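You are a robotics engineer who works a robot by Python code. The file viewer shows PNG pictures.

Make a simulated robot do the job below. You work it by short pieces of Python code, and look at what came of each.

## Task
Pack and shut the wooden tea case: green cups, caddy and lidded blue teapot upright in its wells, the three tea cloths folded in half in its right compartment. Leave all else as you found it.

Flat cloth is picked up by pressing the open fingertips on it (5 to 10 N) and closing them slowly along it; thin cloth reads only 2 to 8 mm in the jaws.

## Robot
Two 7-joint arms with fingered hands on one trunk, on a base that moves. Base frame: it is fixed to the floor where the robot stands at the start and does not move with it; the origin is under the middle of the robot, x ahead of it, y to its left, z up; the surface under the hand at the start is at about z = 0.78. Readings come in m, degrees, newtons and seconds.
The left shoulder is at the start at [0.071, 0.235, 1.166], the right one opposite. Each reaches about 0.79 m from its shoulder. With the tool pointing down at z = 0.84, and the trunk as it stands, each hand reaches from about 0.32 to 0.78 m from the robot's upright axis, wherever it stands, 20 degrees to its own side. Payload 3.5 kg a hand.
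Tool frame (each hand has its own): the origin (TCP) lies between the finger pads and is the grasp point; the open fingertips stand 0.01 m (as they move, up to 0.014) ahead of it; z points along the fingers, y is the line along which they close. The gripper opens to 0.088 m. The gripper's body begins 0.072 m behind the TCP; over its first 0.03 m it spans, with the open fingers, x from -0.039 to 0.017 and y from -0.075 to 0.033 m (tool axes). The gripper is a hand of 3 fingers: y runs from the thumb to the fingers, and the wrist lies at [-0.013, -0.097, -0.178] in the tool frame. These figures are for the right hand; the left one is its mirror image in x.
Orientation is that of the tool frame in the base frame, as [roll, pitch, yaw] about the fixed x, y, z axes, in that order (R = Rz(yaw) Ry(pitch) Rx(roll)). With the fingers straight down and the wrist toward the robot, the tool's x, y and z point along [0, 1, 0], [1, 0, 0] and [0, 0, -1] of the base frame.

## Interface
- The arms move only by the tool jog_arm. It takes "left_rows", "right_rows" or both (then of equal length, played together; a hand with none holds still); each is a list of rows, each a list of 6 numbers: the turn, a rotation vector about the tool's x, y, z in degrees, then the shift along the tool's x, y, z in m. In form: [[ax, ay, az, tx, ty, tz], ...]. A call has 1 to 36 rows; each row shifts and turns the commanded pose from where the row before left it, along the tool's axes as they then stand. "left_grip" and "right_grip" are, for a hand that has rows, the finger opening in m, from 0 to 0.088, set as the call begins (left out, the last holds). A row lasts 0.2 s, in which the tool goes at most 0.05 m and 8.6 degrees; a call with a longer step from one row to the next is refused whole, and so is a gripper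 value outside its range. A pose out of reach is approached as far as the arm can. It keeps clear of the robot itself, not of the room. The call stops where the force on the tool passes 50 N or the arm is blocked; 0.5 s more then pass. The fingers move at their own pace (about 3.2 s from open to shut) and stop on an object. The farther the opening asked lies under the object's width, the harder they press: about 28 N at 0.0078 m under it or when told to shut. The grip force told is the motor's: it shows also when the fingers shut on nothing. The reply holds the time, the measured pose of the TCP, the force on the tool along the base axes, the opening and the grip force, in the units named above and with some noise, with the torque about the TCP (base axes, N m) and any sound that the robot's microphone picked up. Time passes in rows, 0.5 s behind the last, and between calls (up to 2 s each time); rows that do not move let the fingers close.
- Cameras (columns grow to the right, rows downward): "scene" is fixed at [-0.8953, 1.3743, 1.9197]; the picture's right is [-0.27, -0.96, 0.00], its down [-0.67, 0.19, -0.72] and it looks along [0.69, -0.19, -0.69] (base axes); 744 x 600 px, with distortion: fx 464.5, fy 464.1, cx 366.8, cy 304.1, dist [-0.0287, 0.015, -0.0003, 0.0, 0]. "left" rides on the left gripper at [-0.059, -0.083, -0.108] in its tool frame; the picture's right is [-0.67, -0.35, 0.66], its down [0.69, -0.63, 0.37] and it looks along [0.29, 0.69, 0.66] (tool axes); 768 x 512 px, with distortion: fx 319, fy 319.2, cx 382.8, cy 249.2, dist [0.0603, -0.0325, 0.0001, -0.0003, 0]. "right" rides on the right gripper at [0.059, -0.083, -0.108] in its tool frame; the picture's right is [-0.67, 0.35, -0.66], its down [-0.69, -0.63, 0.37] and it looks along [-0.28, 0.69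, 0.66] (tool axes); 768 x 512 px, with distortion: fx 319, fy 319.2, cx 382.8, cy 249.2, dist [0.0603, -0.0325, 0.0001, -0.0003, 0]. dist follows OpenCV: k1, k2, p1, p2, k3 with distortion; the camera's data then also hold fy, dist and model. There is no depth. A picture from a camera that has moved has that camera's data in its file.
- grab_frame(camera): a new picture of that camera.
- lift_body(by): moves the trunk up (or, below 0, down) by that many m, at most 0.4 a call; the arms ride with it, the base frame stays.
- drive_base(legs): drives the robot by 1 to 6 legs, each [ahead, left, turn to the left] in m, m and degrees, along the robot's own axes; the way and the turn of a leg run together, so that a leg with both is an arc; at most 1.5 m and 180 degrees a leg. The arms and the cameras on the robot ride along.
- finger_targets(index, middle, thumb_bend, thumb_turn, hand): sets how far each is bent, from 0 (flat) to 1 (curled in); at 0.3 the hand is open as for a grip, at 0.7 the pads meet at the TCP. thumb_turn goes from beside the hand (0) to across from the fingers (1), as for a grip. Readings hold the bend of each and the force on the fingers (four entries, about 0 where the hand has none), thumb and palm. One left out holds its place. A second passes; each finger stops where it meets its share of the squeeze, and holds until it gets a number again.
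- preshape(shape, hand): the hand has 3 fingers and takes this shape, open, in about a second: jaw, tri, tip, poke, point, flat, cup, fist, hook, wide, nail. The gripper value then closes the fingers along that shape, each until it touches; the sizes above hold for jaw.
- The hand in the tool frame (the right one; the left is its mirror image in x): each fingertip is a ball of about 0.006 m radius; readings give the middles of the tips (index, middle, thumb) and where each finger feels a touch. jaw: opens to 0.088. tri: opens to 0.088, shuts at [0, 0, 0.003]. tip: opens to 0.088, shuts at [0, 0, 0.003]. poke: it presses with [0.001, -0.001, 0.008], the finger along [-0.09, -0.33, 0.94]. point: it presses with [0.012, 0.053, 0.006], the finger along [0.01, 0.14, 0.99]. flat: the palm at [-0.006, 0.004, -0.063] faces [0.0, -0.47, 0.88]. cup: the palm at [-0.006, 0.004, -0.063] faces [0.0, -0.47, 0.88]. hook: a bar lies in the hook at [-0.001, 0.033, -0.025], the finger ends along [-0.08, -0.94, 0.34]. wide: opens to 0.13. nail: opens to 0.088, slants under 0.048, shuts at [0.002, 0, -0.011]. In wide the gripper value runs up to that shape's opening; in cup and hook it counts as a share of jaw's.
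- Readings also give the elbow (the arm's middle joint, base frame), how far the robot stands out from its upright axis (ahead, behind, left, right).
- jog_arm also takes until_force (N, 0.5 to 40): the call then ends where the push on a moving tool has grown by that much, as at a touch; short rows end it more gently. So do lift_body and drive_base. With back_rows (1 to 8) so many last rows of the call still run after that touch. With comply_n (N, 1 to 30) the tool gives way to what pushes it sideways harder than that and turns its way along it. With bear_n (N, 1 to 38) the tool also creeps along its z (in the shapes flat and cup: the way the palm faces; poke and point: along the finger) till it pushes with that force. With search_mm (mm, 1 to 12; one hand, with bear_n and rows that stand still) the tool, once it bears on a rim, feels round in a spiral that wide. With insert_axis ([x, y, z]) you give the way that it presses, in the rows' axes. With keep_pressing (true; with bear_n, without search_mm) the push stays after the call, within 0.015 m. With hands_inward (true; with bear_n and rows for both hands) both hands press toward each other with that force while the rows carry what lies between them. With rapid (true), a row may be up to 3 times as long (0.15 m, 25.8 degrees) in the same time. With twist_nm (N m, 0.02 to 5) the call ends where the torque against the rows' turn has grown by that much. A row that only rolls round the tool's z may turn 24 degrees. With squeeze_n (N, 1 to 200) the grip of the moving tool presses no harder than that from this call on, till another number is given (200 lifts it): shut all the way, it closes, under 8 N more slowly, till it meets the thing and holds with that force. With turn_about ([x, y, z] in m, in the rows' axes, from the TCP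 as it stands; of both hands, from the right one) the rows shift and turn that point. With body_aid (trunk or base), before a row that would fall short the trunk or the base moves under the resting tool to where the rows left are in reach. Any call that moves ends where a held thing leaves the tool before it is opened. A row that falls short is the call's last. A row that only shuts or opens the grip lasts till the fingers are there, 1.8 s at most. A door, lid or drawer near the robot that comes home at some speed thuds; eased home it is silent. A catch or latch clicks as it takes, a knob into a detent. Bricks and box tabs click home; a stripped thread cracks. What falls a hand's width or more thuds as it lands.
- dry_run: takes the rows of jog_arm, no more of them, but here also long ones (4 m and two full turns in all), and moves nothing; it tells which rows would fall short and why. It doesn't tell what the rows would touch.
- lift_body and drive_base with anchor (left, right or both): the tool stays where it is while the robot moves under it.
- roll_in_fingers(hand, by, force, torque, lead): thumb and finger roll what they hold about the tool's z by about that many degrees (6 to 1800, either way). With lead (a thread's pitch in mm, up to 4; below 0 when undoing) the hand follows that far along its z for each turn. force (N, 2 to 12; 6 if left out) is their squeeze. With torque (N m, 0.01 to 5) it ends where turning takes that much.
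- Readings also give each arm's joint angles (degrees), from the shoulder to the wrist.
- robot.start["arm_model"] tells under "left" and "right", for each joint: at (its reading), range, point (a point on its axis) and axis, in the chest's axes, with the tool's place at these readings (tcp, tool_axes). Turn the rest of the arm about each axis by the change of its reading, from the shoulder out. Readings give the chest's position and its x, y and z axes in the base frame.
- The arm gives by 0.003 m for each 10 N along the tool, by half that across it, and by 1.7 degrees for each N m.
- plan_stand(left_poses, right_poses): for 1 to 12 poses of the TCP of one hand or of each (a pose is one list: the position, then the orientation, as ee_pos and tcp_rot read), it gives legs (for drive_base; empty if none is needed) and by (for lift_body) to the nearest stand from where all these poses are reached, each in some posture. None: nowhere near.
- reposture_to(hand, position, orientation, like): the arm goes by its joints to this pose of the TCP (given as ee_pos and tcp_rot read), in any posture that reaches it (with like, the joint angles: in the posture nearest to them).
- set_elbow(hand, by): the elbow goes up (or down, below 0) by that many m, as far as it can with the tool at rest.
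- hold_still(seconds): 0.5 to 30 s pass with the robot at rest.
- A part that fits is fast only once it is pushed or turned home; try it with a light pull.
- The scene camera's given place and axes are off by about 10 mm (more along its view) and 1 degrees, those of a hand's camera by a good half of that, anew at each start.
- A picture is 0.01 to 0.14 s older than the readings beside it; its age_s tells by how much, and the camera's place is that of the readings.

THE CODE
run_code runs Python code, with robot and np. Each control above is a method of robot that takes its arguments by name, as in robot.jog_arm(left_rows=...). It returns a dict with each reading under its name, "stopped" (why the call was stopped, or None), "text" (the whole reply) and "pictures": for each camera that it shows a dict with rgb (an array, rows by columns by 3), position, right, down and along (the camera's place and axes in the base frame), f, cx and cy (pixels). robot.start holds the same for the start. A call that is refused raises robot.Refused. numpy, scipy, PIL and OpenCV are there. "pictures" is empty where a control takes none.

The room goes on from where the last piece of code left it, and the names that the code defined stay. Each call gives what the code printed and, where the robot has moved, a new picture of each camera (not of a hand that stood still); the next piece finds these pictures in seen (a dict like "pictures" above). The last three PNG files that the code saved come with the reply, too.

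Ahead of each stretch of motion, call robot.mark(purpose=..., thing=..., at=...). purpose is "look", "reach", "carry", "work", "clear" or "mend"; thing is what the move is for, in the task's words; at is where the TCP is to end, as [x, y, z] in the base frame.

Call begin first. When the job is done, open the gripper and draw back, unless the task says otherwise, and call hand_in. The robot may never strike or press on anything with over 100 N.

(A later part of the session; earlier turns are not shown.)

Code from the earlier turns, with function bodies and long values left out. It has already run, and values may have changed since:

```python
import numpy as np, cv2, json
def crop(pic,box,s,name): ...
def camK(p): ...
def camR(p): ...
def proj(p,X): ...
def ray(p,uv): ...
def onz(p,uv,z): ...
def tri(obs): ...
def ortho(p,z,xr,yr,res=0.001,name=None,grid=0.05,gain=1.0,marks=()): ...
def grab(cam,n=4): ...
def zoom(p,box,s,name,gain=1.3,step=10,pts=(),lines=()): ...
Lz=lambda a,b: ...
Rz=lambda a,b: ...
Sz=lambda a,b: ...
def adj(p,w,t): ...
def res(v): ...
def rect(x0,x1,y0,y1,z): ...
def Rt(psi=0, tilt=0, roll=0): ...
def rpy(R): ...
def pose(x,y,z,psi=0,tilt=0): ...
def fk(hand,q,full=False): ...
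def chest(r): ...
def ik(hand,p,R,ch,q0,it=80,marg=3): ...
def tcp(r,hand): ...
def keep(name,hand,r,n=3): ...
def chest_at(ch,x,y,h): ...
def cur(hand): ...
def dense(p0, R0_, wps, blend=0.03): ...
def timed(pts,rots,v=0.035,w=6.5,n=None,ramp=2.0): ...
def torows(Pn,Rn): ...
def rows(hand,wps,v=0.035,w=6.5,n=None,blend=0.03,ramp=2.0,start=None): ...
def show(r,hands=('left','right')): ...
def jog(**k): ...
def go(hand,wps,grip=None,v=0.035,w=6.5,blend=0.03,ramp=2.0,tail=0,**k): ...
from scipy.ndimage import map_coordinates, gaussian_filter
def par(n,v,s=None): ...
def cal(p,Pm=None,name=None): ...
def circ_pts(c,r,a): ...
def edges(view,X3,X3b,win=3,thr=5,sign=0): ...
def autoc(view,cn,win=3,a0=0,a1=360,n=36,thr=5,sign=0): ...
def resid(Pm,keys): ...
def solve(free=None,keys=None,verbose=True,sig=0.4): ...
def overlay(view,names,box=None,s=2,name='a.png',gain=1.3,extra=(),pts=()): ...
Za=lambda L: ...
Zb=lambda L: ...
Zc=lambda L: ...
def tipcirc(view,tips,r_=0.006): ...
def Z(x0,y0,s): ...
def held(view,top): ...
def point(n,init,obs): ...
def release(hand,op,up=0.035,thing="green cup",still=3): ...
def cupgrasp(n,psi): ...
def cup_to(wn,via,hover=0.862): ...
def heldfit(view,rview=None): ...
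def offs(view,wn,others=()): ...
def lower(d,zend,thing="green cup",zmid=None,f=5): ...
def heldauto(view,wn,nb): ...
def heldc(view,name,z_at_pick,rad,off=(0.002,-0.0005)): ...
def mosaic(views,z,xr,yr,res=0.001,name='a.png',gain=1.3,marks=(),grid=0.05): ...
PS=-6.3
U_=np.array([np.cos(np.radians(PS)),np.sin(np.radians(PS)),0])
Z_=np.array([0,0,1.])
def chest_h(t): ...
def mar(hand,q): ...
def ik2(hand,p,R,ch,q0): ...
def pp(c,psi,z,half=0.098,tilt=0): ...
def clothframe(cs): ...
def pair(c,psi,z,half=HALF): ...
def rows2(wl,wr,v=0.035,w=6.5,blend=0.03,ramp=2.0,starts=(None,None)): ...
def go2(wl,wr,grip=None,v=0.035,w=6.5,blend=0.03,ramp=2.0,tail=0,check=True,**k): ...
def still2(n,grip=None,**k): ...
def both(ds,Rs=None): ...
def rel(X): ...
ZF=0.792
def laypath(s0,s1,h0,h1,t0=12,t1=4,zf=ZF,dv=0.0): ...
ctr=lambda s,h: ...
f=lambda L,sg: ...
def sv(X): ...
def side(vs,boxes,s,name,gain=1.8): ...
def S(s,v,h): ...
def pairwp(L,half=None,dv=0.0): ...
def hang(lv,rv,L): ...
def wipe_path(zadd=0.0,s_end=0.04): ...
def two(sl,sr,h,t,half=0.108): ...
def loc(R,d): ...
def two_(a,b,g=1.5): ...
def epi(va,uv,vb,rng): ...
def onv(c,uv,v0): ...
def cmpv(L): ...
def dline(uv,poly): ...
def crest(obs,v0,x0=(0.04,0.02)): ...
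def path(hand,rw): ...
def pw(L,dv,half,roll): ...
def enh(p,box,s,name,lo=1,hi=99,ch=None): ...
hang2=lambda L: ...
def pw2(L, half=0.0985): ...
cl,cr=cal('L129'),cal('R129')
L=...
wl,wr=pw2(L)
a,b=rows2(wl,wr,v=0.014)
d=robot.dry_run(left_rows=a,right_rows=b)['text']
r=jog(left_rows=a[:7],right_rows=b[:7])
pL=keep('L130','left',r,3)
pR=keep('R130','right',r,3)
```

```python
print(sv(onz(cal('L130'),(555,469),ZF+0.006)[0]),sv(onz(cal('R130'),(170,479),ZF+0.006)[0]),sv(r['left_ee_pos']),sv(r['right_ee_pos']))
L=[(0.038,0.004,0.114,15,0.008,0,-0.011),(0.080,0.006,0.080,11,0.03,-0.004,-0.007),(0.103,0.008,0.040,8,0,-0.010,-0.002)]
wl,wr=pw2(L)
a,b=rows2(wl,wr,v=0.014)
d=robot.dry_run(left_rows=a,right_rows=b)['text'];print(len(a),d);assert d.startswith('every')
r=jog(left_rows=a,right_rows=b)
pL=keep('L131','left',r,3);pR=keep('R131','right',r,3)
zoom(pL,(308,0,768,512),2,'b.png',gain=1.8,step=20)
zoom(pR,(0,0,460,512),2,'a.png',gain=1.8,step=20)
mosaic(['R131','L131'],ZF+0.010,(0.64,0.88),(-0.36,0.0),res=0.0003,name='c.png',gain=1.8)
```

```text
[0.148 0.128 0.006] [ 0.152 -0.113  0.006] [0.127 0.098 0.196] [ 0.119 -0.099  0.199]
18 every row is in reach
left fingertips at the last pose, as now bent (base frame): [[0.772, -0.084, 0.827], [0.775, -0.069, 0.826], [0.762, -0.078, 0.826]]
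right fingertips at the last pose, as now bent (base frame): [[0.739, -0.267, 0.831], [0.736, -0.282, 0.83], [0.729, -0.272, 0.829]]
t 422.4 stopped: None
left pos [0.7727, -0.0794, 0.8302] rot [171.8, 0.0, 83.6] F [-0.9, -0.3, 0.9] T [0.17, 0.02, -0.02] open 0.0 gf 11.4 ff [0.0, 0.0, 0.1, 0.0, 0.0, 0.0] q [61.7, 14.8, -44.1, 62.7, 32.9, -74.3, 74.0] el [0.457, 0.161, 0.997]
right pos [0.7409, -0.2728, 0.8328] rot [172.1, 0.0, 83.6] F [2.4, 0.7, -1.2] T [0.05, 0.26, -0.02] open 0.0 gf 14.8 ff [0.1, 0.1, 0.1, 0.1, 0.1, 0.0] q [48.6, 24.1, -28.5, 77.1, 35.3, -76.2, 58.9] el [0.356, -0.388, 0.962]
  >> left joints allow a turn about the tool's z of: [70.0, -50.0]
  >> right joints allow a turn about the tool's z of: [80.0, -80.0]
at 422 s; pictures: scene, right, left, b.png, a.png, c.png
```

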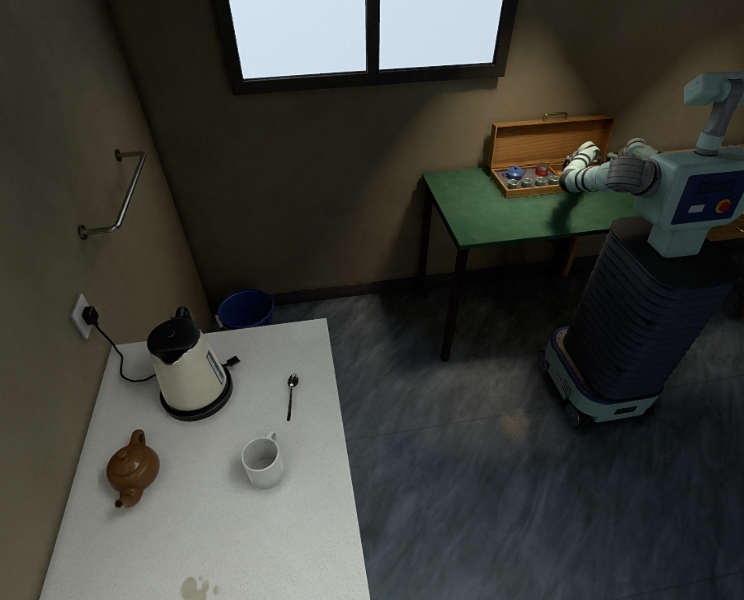

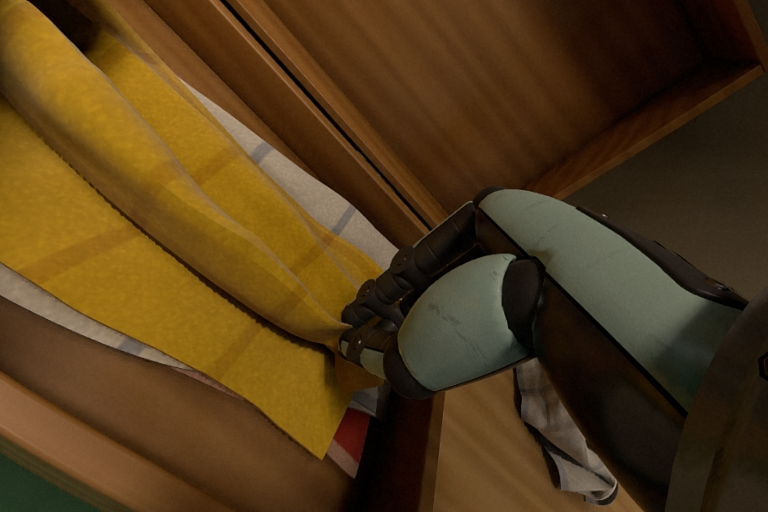

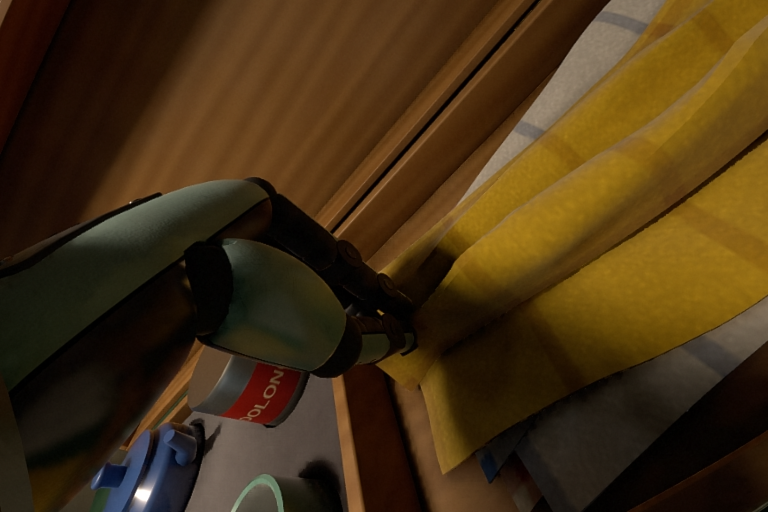

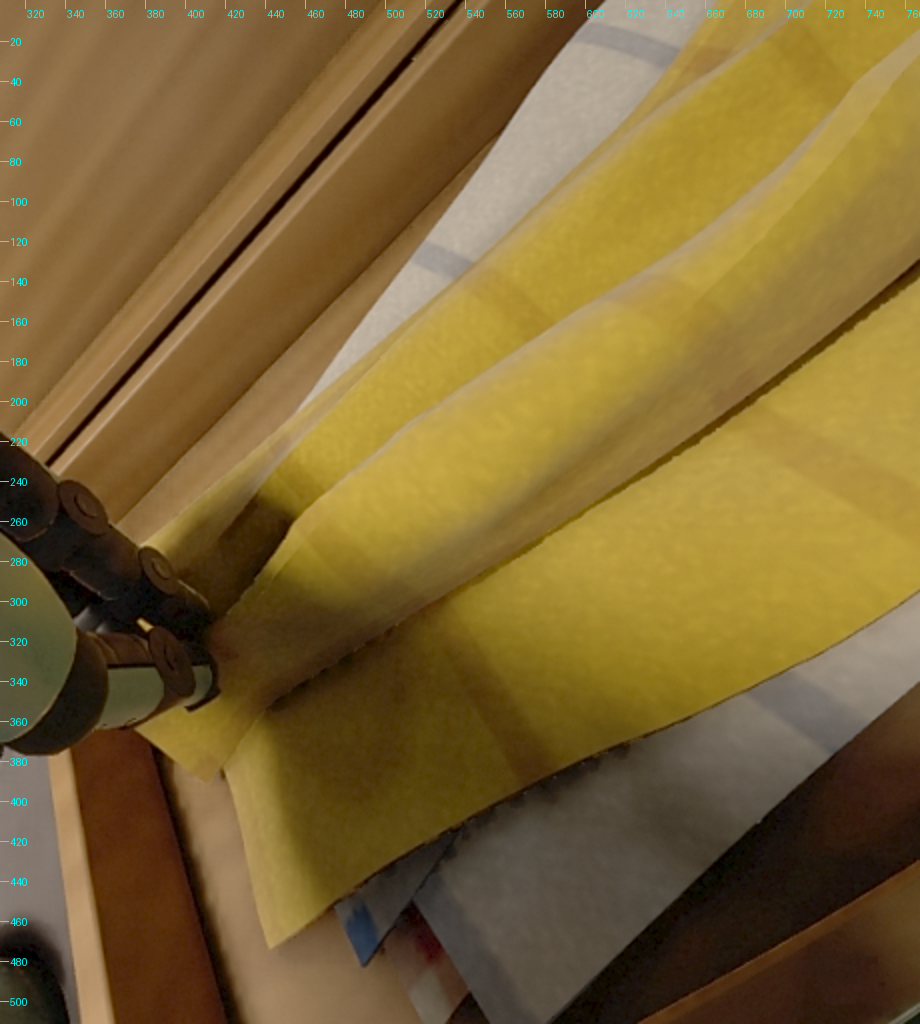

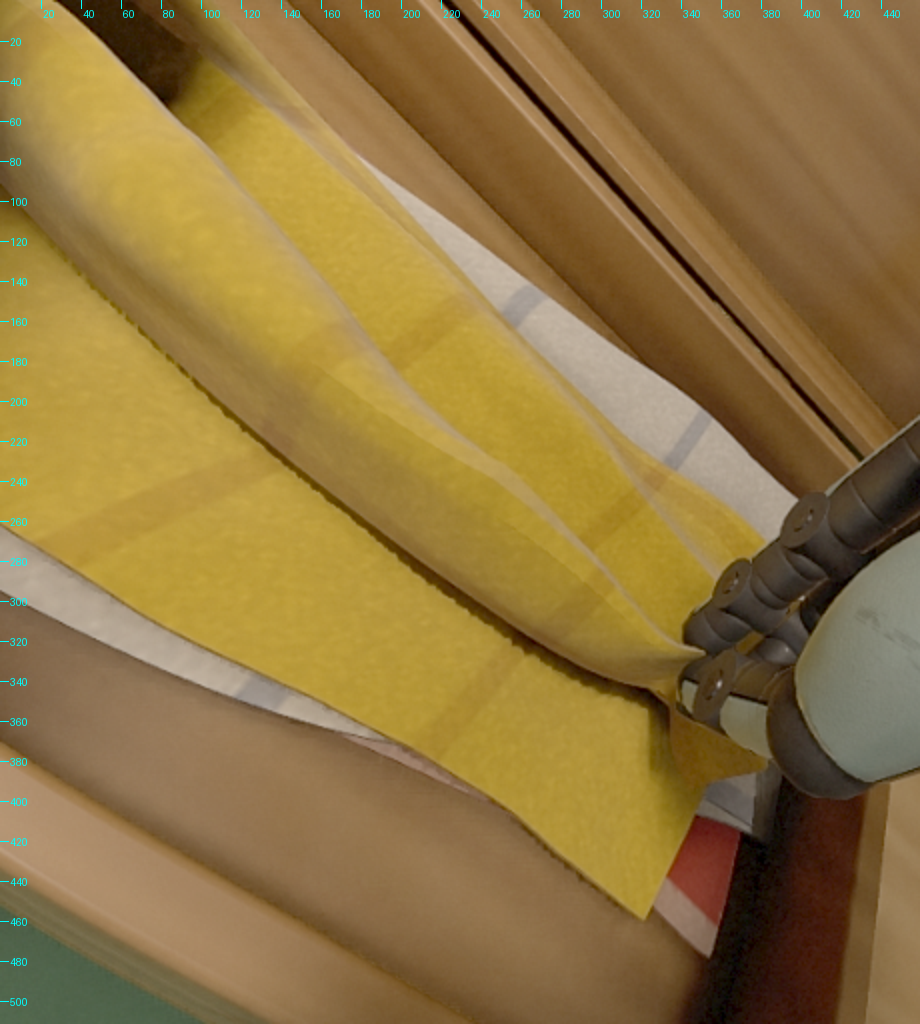

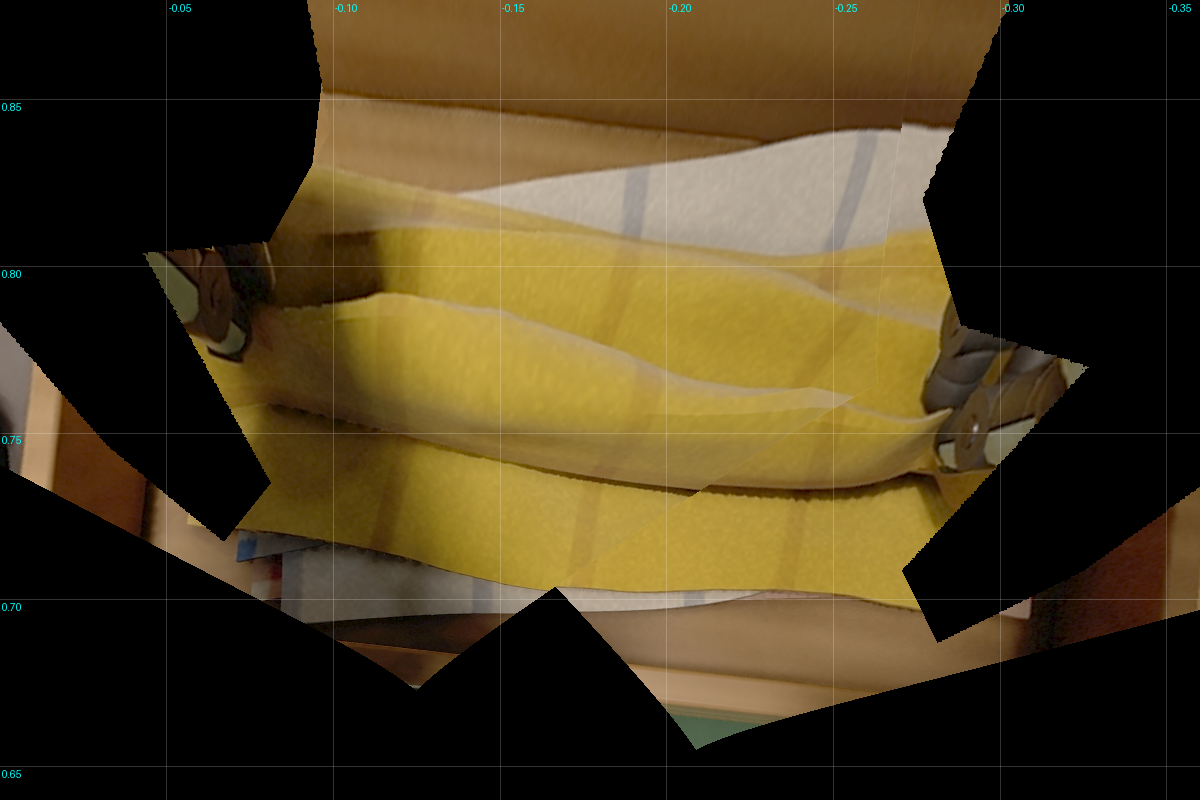

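```python
L=[(0.113,0.010,0.042,6,0.004,-0.010,-0.002),(0.113,0.011,0.031,4,0,-0.010,-0.001)]
wl,wr=pw2(L)
robot.mark(purpose='carry',thing='yellow tea cloth',at=[float(x) for x in wr[-1][0]])
r=go2(wl,wr,v=0.007,w=3)
pL=keep('L132','left',r,2);pR=keep('R132','right',r,2)
mosaic(['R132','L132'],ZF+0.012,(0.64,0.88),(-0.36,0.0),res=0.0004,name='a.png',gain=1.8)
pl,Rl=cur('left');pr,Rr=cur('right')
robot.mark(purpose='clear',thing='yellow tea cloth',at=[float(x) for x in pr-U_*0.016])
w=[0,0.002,0.003,0.003,0.003,0.003,0.002,0]
r=jog(left_rows=[loc(Rl,-U_*x) for x in w],right_rows=[loc(Rr,-U_*x) for x in w],left_grip=0.04,right_grip=0.04)
print(r['left_fingertips'],r['right_fingertips'])
pL=keep('L133','left',r,3);pR=keep('R133','right',r,3)
mosaic(['R133','L133'],ZF+0.012,(0.64,0.88),(-0.36,0.0),res=0.0003,name='c.png',gain=1.8)
```

```text
t 423.7 stopped: None
left pos [0.7623, -0.0738, 0.8232] rot [175.9, -0.2, 84.1] F [-0.4, -1.1, 0.4] T [0.27, -0.04, 0.06] open 0.0 gf 12.3 ff [0.0, 0.1, 0.1, 0.0, 0.0, 0.1] q [61.2, 14.7, -42.6, 63.1, 37.0, -78.3, 73.1] el [0.456, 0.161, 0.995]
right pos [0.7304, -0.2695, 0.8236] rot [175.6, -0.3, 83.6] F [-1.8, 2.1, -0.7] T [-0.03, -0.15, -0.06] open 0.0 gf 14.3 ff [0.1, 0.1, 0.0, 0.0, 0.0, 0.0] q [48.7, 24.4, -29.2, 77.0, 39.1, -79.3, 59.9] el [0.356, -0.388, 0.962]
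  >> left joints allow a turn about the tool's z of: [70.0, -50.0]
  >> right joints allow a turn about the tool's z of: [80.0, -80.0]
t 426.3 stopped: None
left pos [0.7465, -0.0722, 0.8228] rot [175.9, -0.2, 84.1] F [1.3, 0.1, -0.5] T [0.29, 0.17, -0.09] open 0.0384 gf 0.1 ff [0.0, 0.2, 0.1, 0.0, 0.1, 0.1] q [58.5, 15.5, -42.3, 68.7, 36.7, -82.0, 75.3] el [0.449, 0.17, 0.984]
right pos [0.7149, -0.2674, 0.8237] rot [175.6, -0.3, 83.6] F [1.2, 0.0, -1.5] T [0.24, 0.1, -0.09] open 0.0389 gf 0.1 ff [0.0, 0.0, 0.0, 0.0, 0.0, 0.0] q [46.1, 24.9, -28.9, 81.9, 39.0, -82.1, 61.7] el [0.345, -0.393, 0.953]
  >> left joints allow a turn about the tool's z of: [80.0, -60.0]
  >> right joints allow a turn about the tool's z of: [90.0, -90.0]
[[-0.0047, 0.0259, 0.0037], [0.0099, 0.0256, 0.0038], [-0.0004, -0.0271, 0.0037]] [[0.0058, 0.0259, 0.0028], [-0.0087, 0.026, 0.0019], [0.0004, -0.0271, 0.0027]]
at 426 s; pictures: scene, right, left, a.png, c.png
```

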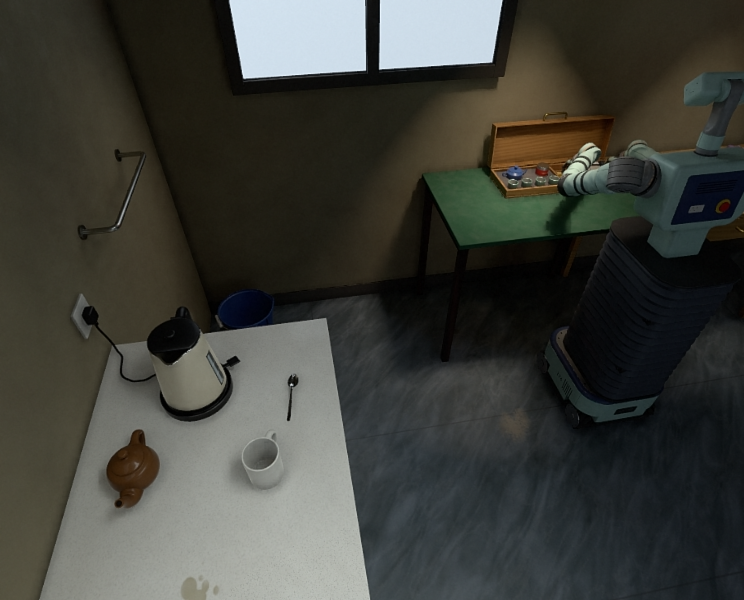

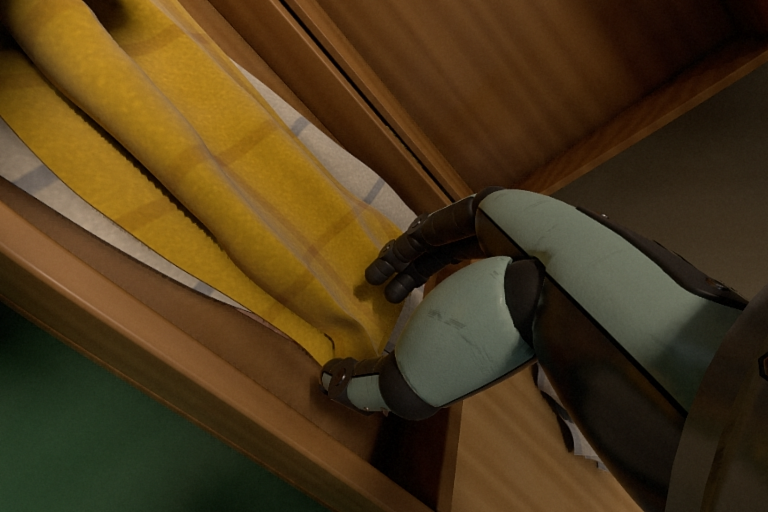

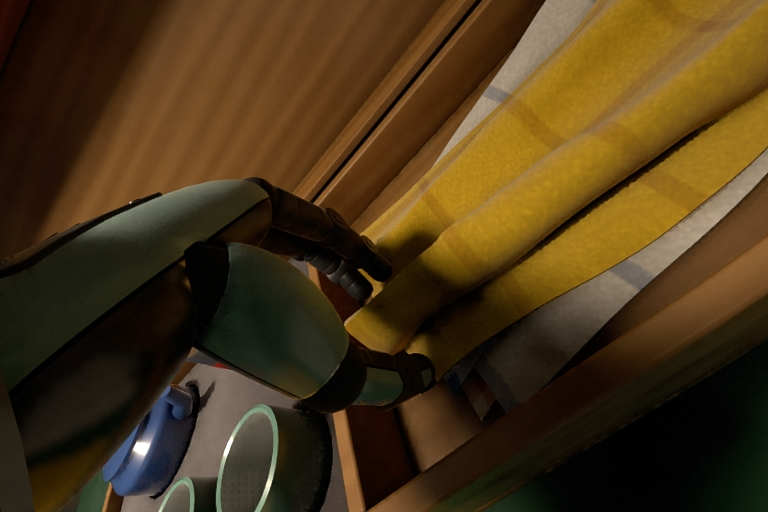

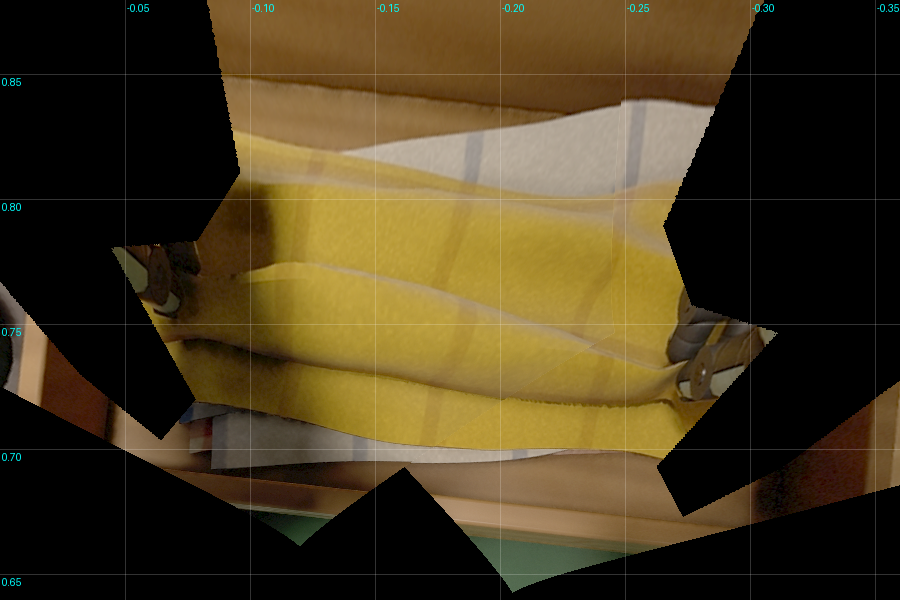

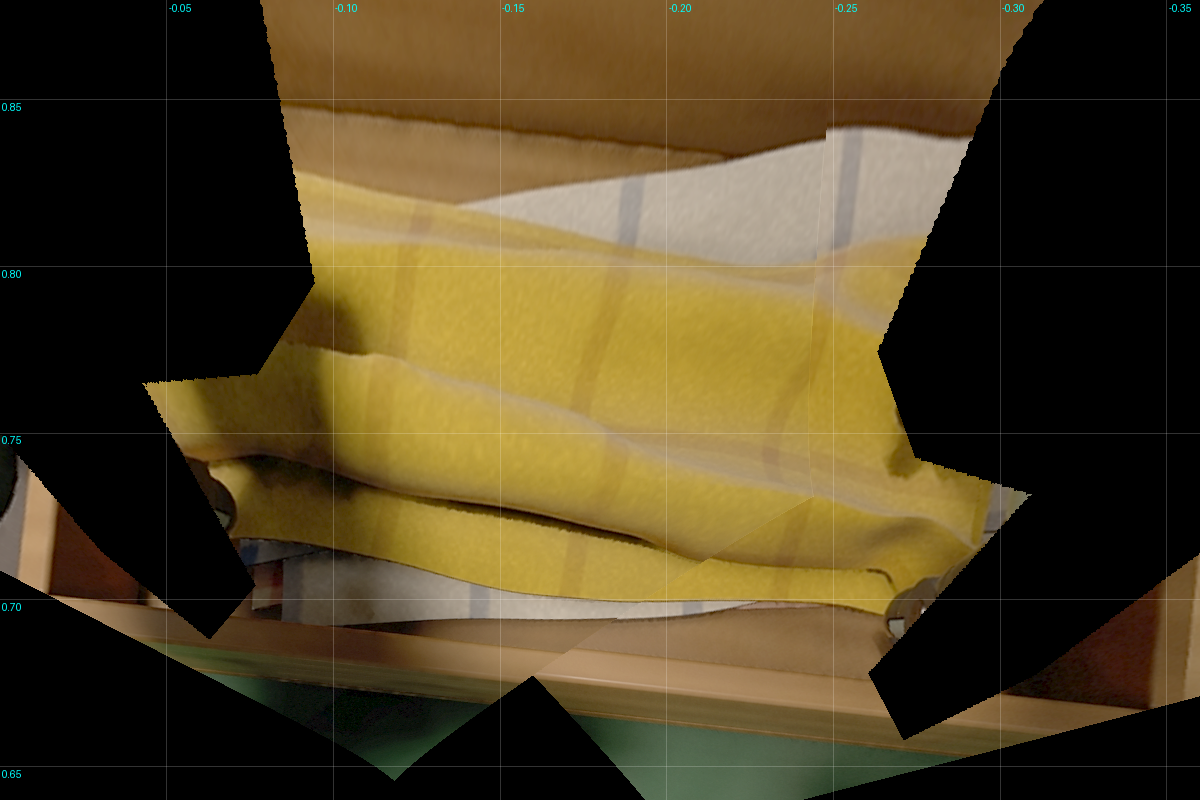

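```python
pL=keep('L133','left',r,6);pR=keep('R133','right',r,6)
zoom(pL,(330,150,650,420),3.6,'b.png',gain=2.3,step=20)
zoom(pR,(0,0,260,290),3.6,'a.png',gain=1.8,step=20)
zoom(pR,(220,230,420,420),5,'c.png',gain=1.8,step=20)
```

```text
at 426 s; pictures: b.png, a.png, c.png
```

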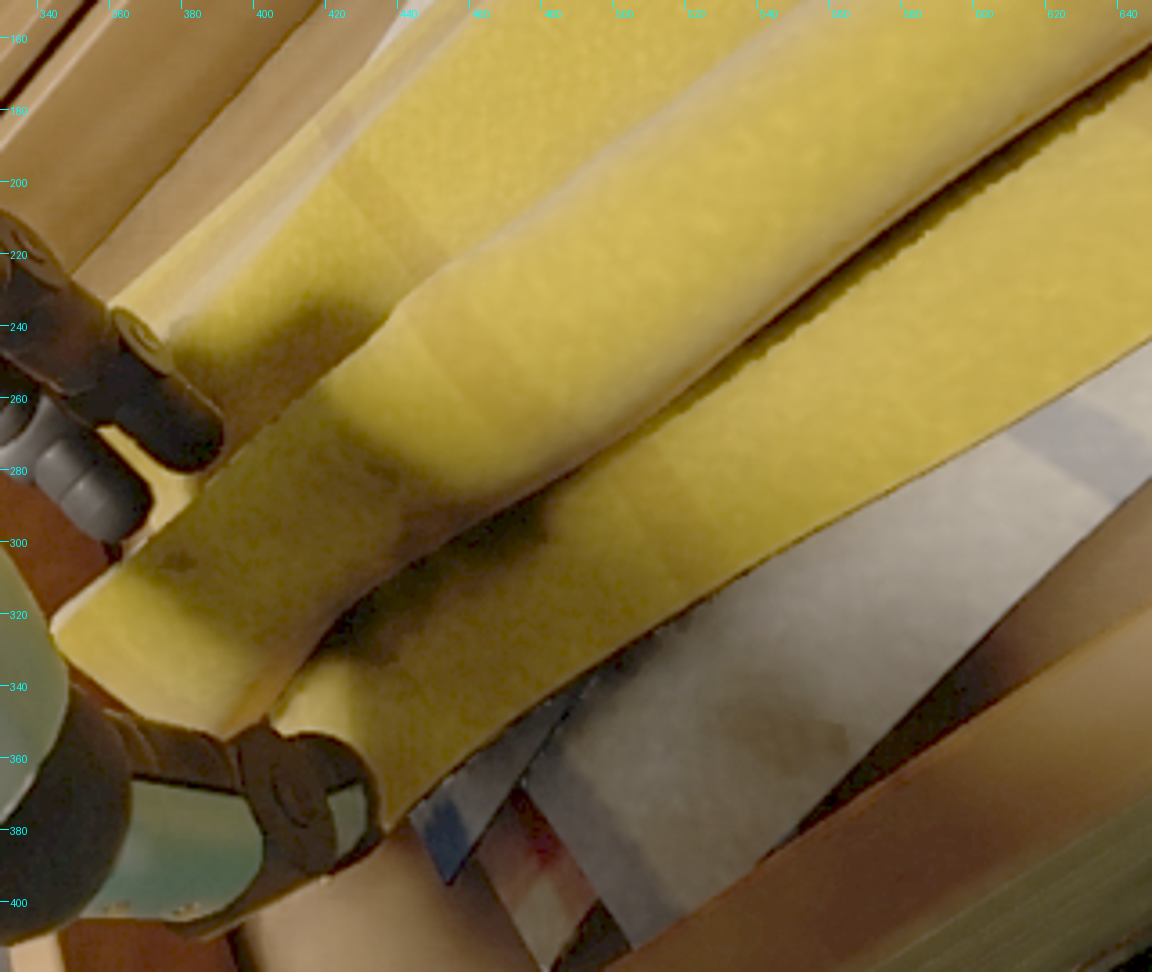

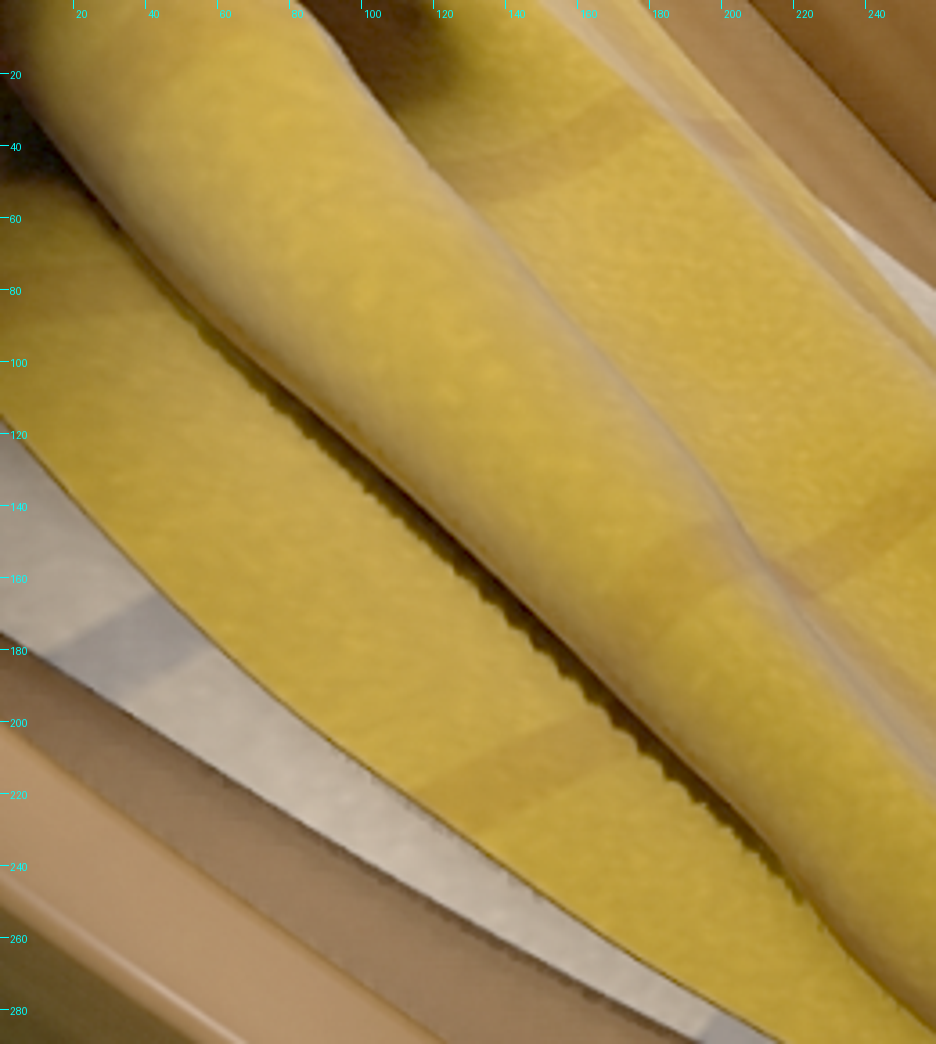

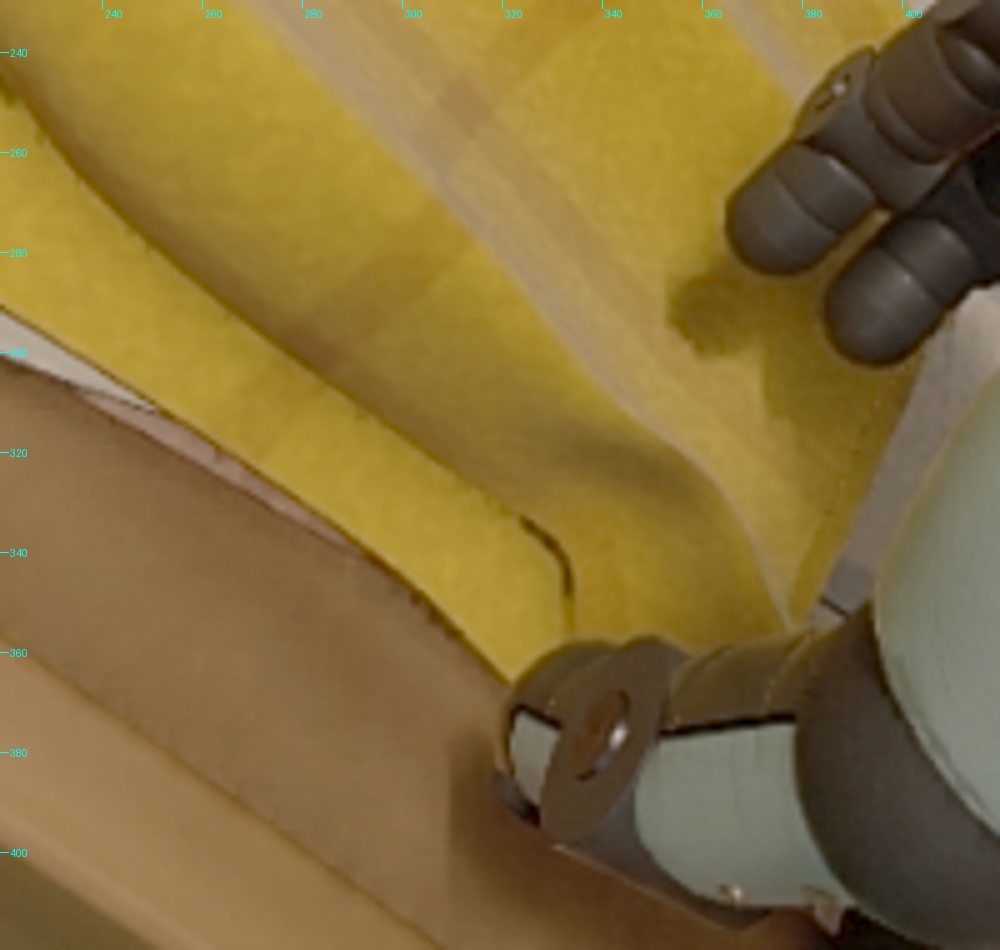

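```python
def enh2(p,box,s,name):
    x0,y0,x1,y1=box;g=p['rgb'].astype(float);k=(g[...,1]+1)/(g[...,0]+1)
    k=gaussian_filter(k,1.2);a=k[y0:y1,x0:x1];l,h=np.percentile(a,[2,90])
    q=dict(p);q['rgb']=np.repeat((np.clip((k-l)/(h-l),0,1)*255).astype(np.uint8)[...,None],3,2);zoom(q,box,s,name,gain=1,step=20)
enh2(pL,(340,40,740,380),2.8,'a.png');enh2(pR,(0,0,400,380),2.6,'b.png')
```

```text
at 426 s; pictures: a.png, b.png
```

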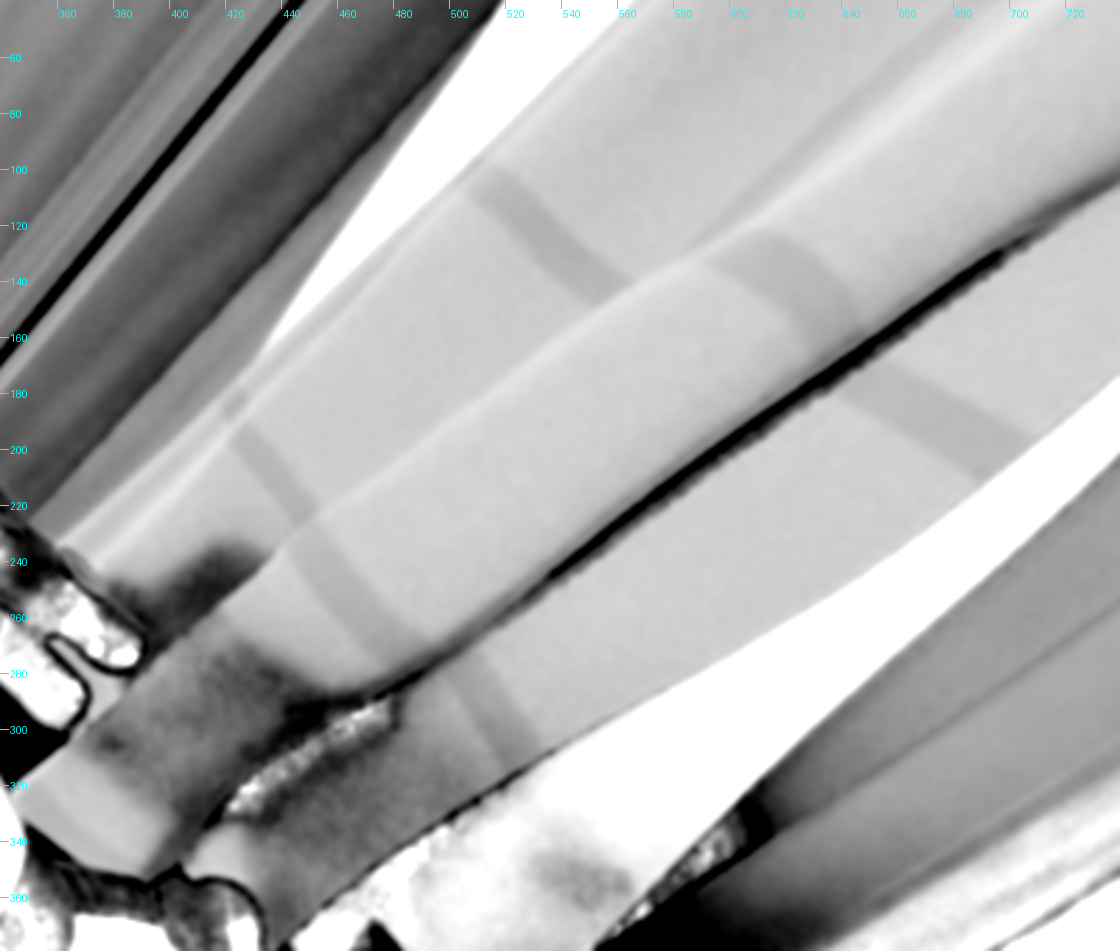

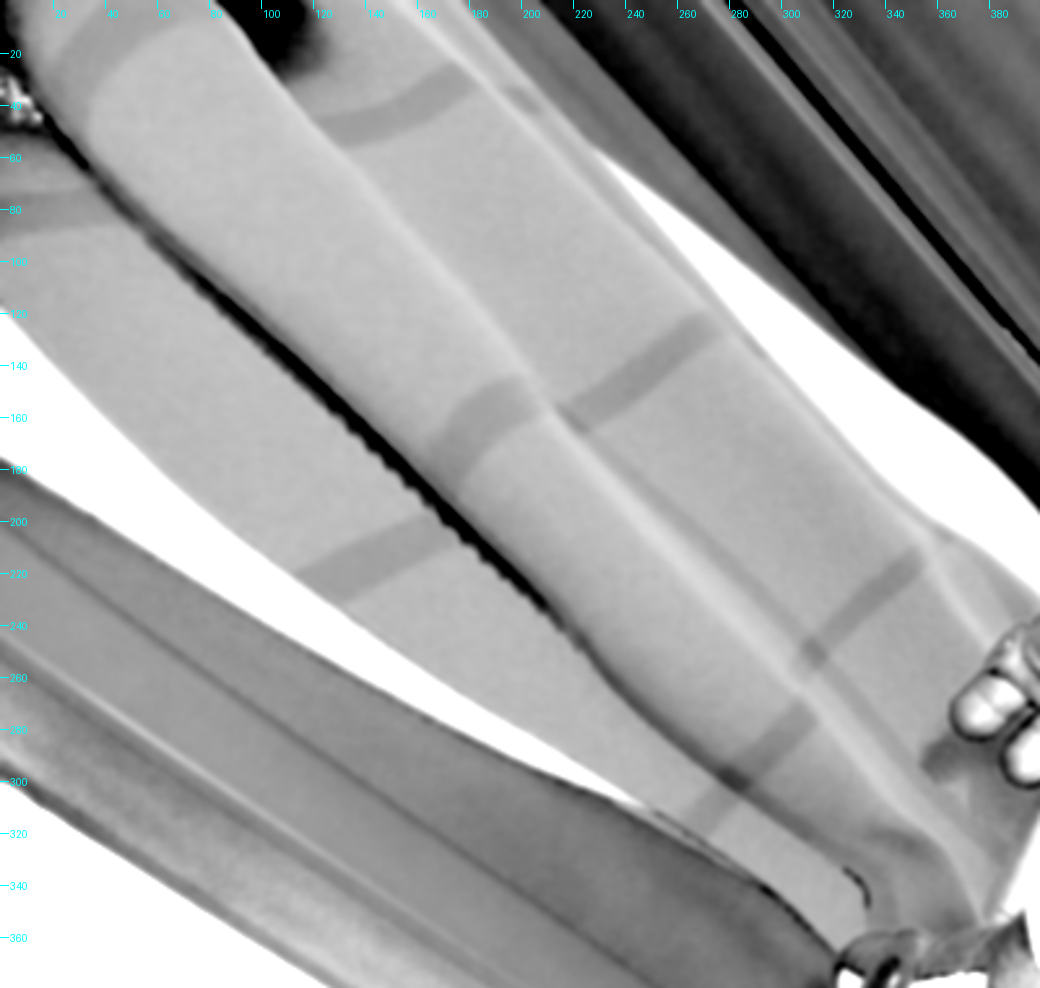

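```python
hang('L133','R133',[('top Lstripe',(447,232),(72,3)),('front Lstripe',(485,275),(25,48)),('top mid',(605,127),(199,150)),('front mid',(640,160),(170,184)),('lower edge mid',(701,205),(120,226)),('fold Lstripe',(423,184),(199,38)),('fold mid',(511,103),(270,124)),('valley mid',(559,143),(222,160))])
c=cal('L133')
for v0 in(0.128,0.135,0.142):print('left end top',onv(c,(344,324),v0),'corner',onv(c,(392,352),v0))
for h in('left','right'):
    p,R=cur(h);print(h,[sv(p+R@np.array(t)).tolist() for t in r[h+'_fingertips']])
```

```text
top Lstripe [0.117 0.066 0.034] 0.8
front Lstripe [0.131 0.068 0.015] 0.4
top mid [0.128 0.006 0.032] 2.8
front mid [0.137 0.005 0.018] 1.7
lower edge mid [0.156 0.005 0.006] 1.7
fold Lstripe [0.049 0.064 0.01 ] 0.2
fold mid [0.069 0.006 0.02 ] 0.4
valley mid [0.097 0.007 0.005] 1.3
left end top [0.118 0.128 0.038] corner [0.125 0.128 0.009]
left end top [0.11  0.135 0.03 ] corner [ 0.117  0.135 -0.002]
left end top [0.101 0.142 0.022] corner [ 0.109  0.142 -0.013]
left [[0.098, 0.105, 0.029], [0.098, 0.12, 0.029], [0.151, 0.109, 0.025]]
right [[0.108, -0.082, 0.031], [0.108, -0.096, 0.032], [0.161, -0.087, 0.027]]
at 426 s; pictures: none, as the robot has not moved
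```

```python
T=S(0.119,0.060,0.0280)
robot.mark(purpose='mend',thing='yellow tea cloth',at=[float(x) for x in T])
pl,Rl=cur('left');pr,Rr=cur('right')
wl=[(S(0.123,0.085,0.031),Rt(PS,4,-3),0.015),(T,Rt(PS,3,-4))]
wr=[(pr+Z_*0.04,Rr,0.02),(S(0.125,-0.105,0.10),Rt(PS,4,0))]
a,b=rows2(wl,wr,v=0.018)
d=robot.dry_run(left_rows=a,right_rows=b)['text'];print(len(a),d);assert d.startswith('every')
r=jog(left_rows=a,right_rows=b)
pL=keep('L134','left',r,2);pR=keep('R134','right',r,2)
zoom(pL,(308,160,608,460),3.3,'b.png',gain=2.2,step=20)
zoom(pR,(0,0,460,460),2.2,'a.png',gain=1.8,step=20)
```

```text
7 every row is in reach
left fingertips at the last pose, as now bent (base frame): [[0.771, -0.131, 0.817], [0.773, -0.116, 0.816], [0.719, -0.12, 0.816]]
right fingertips at the last pose, as now bent (base frame): [[0.749, -0.284, 0.891], [0.747, -0.298, 0.891], [0.696, -0.283, 0.887]]
t 428.6 stopped: None
left pos [0.7459, -0.123, 0.8195] rot [176.9, 4.0, 83.4] F [-0.3, 0.7, -0.1] T [0.06, 0.07, -0.11] open 0.0384 gf 0.0 ff [0.0, 0.1, 0.0, 0.0, 0.0, 0.0] q [62.8, 9.7, -43.6, 59.4, 36.8, -75.9, 75.6] el [0.453, 0.133, 0.997]
right pos [0.7225, -0.2857, 0.8923] rot [176.2, 0.1, 83.6] F [-0.4, 0.2, -1.4] T [0.16, 0.14, -0.12] open 0.0389 gf 0.0 ff [0.0, 0.1, 0.1, 0.0, 0.1, 0.1] q [50.7, 27.1, -23.4, 85.5, 48.1, -93.7, 61.6] el [0.363, -0.402, 0.977]
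  >> left joints allow a turn about the tool's z of: [70.0, -40.0]
  >> right joints allow a turn about the tool's z of: [100.0, -90.0]
at 429 s; pictures: scene, right, left, b.png, a.png
```

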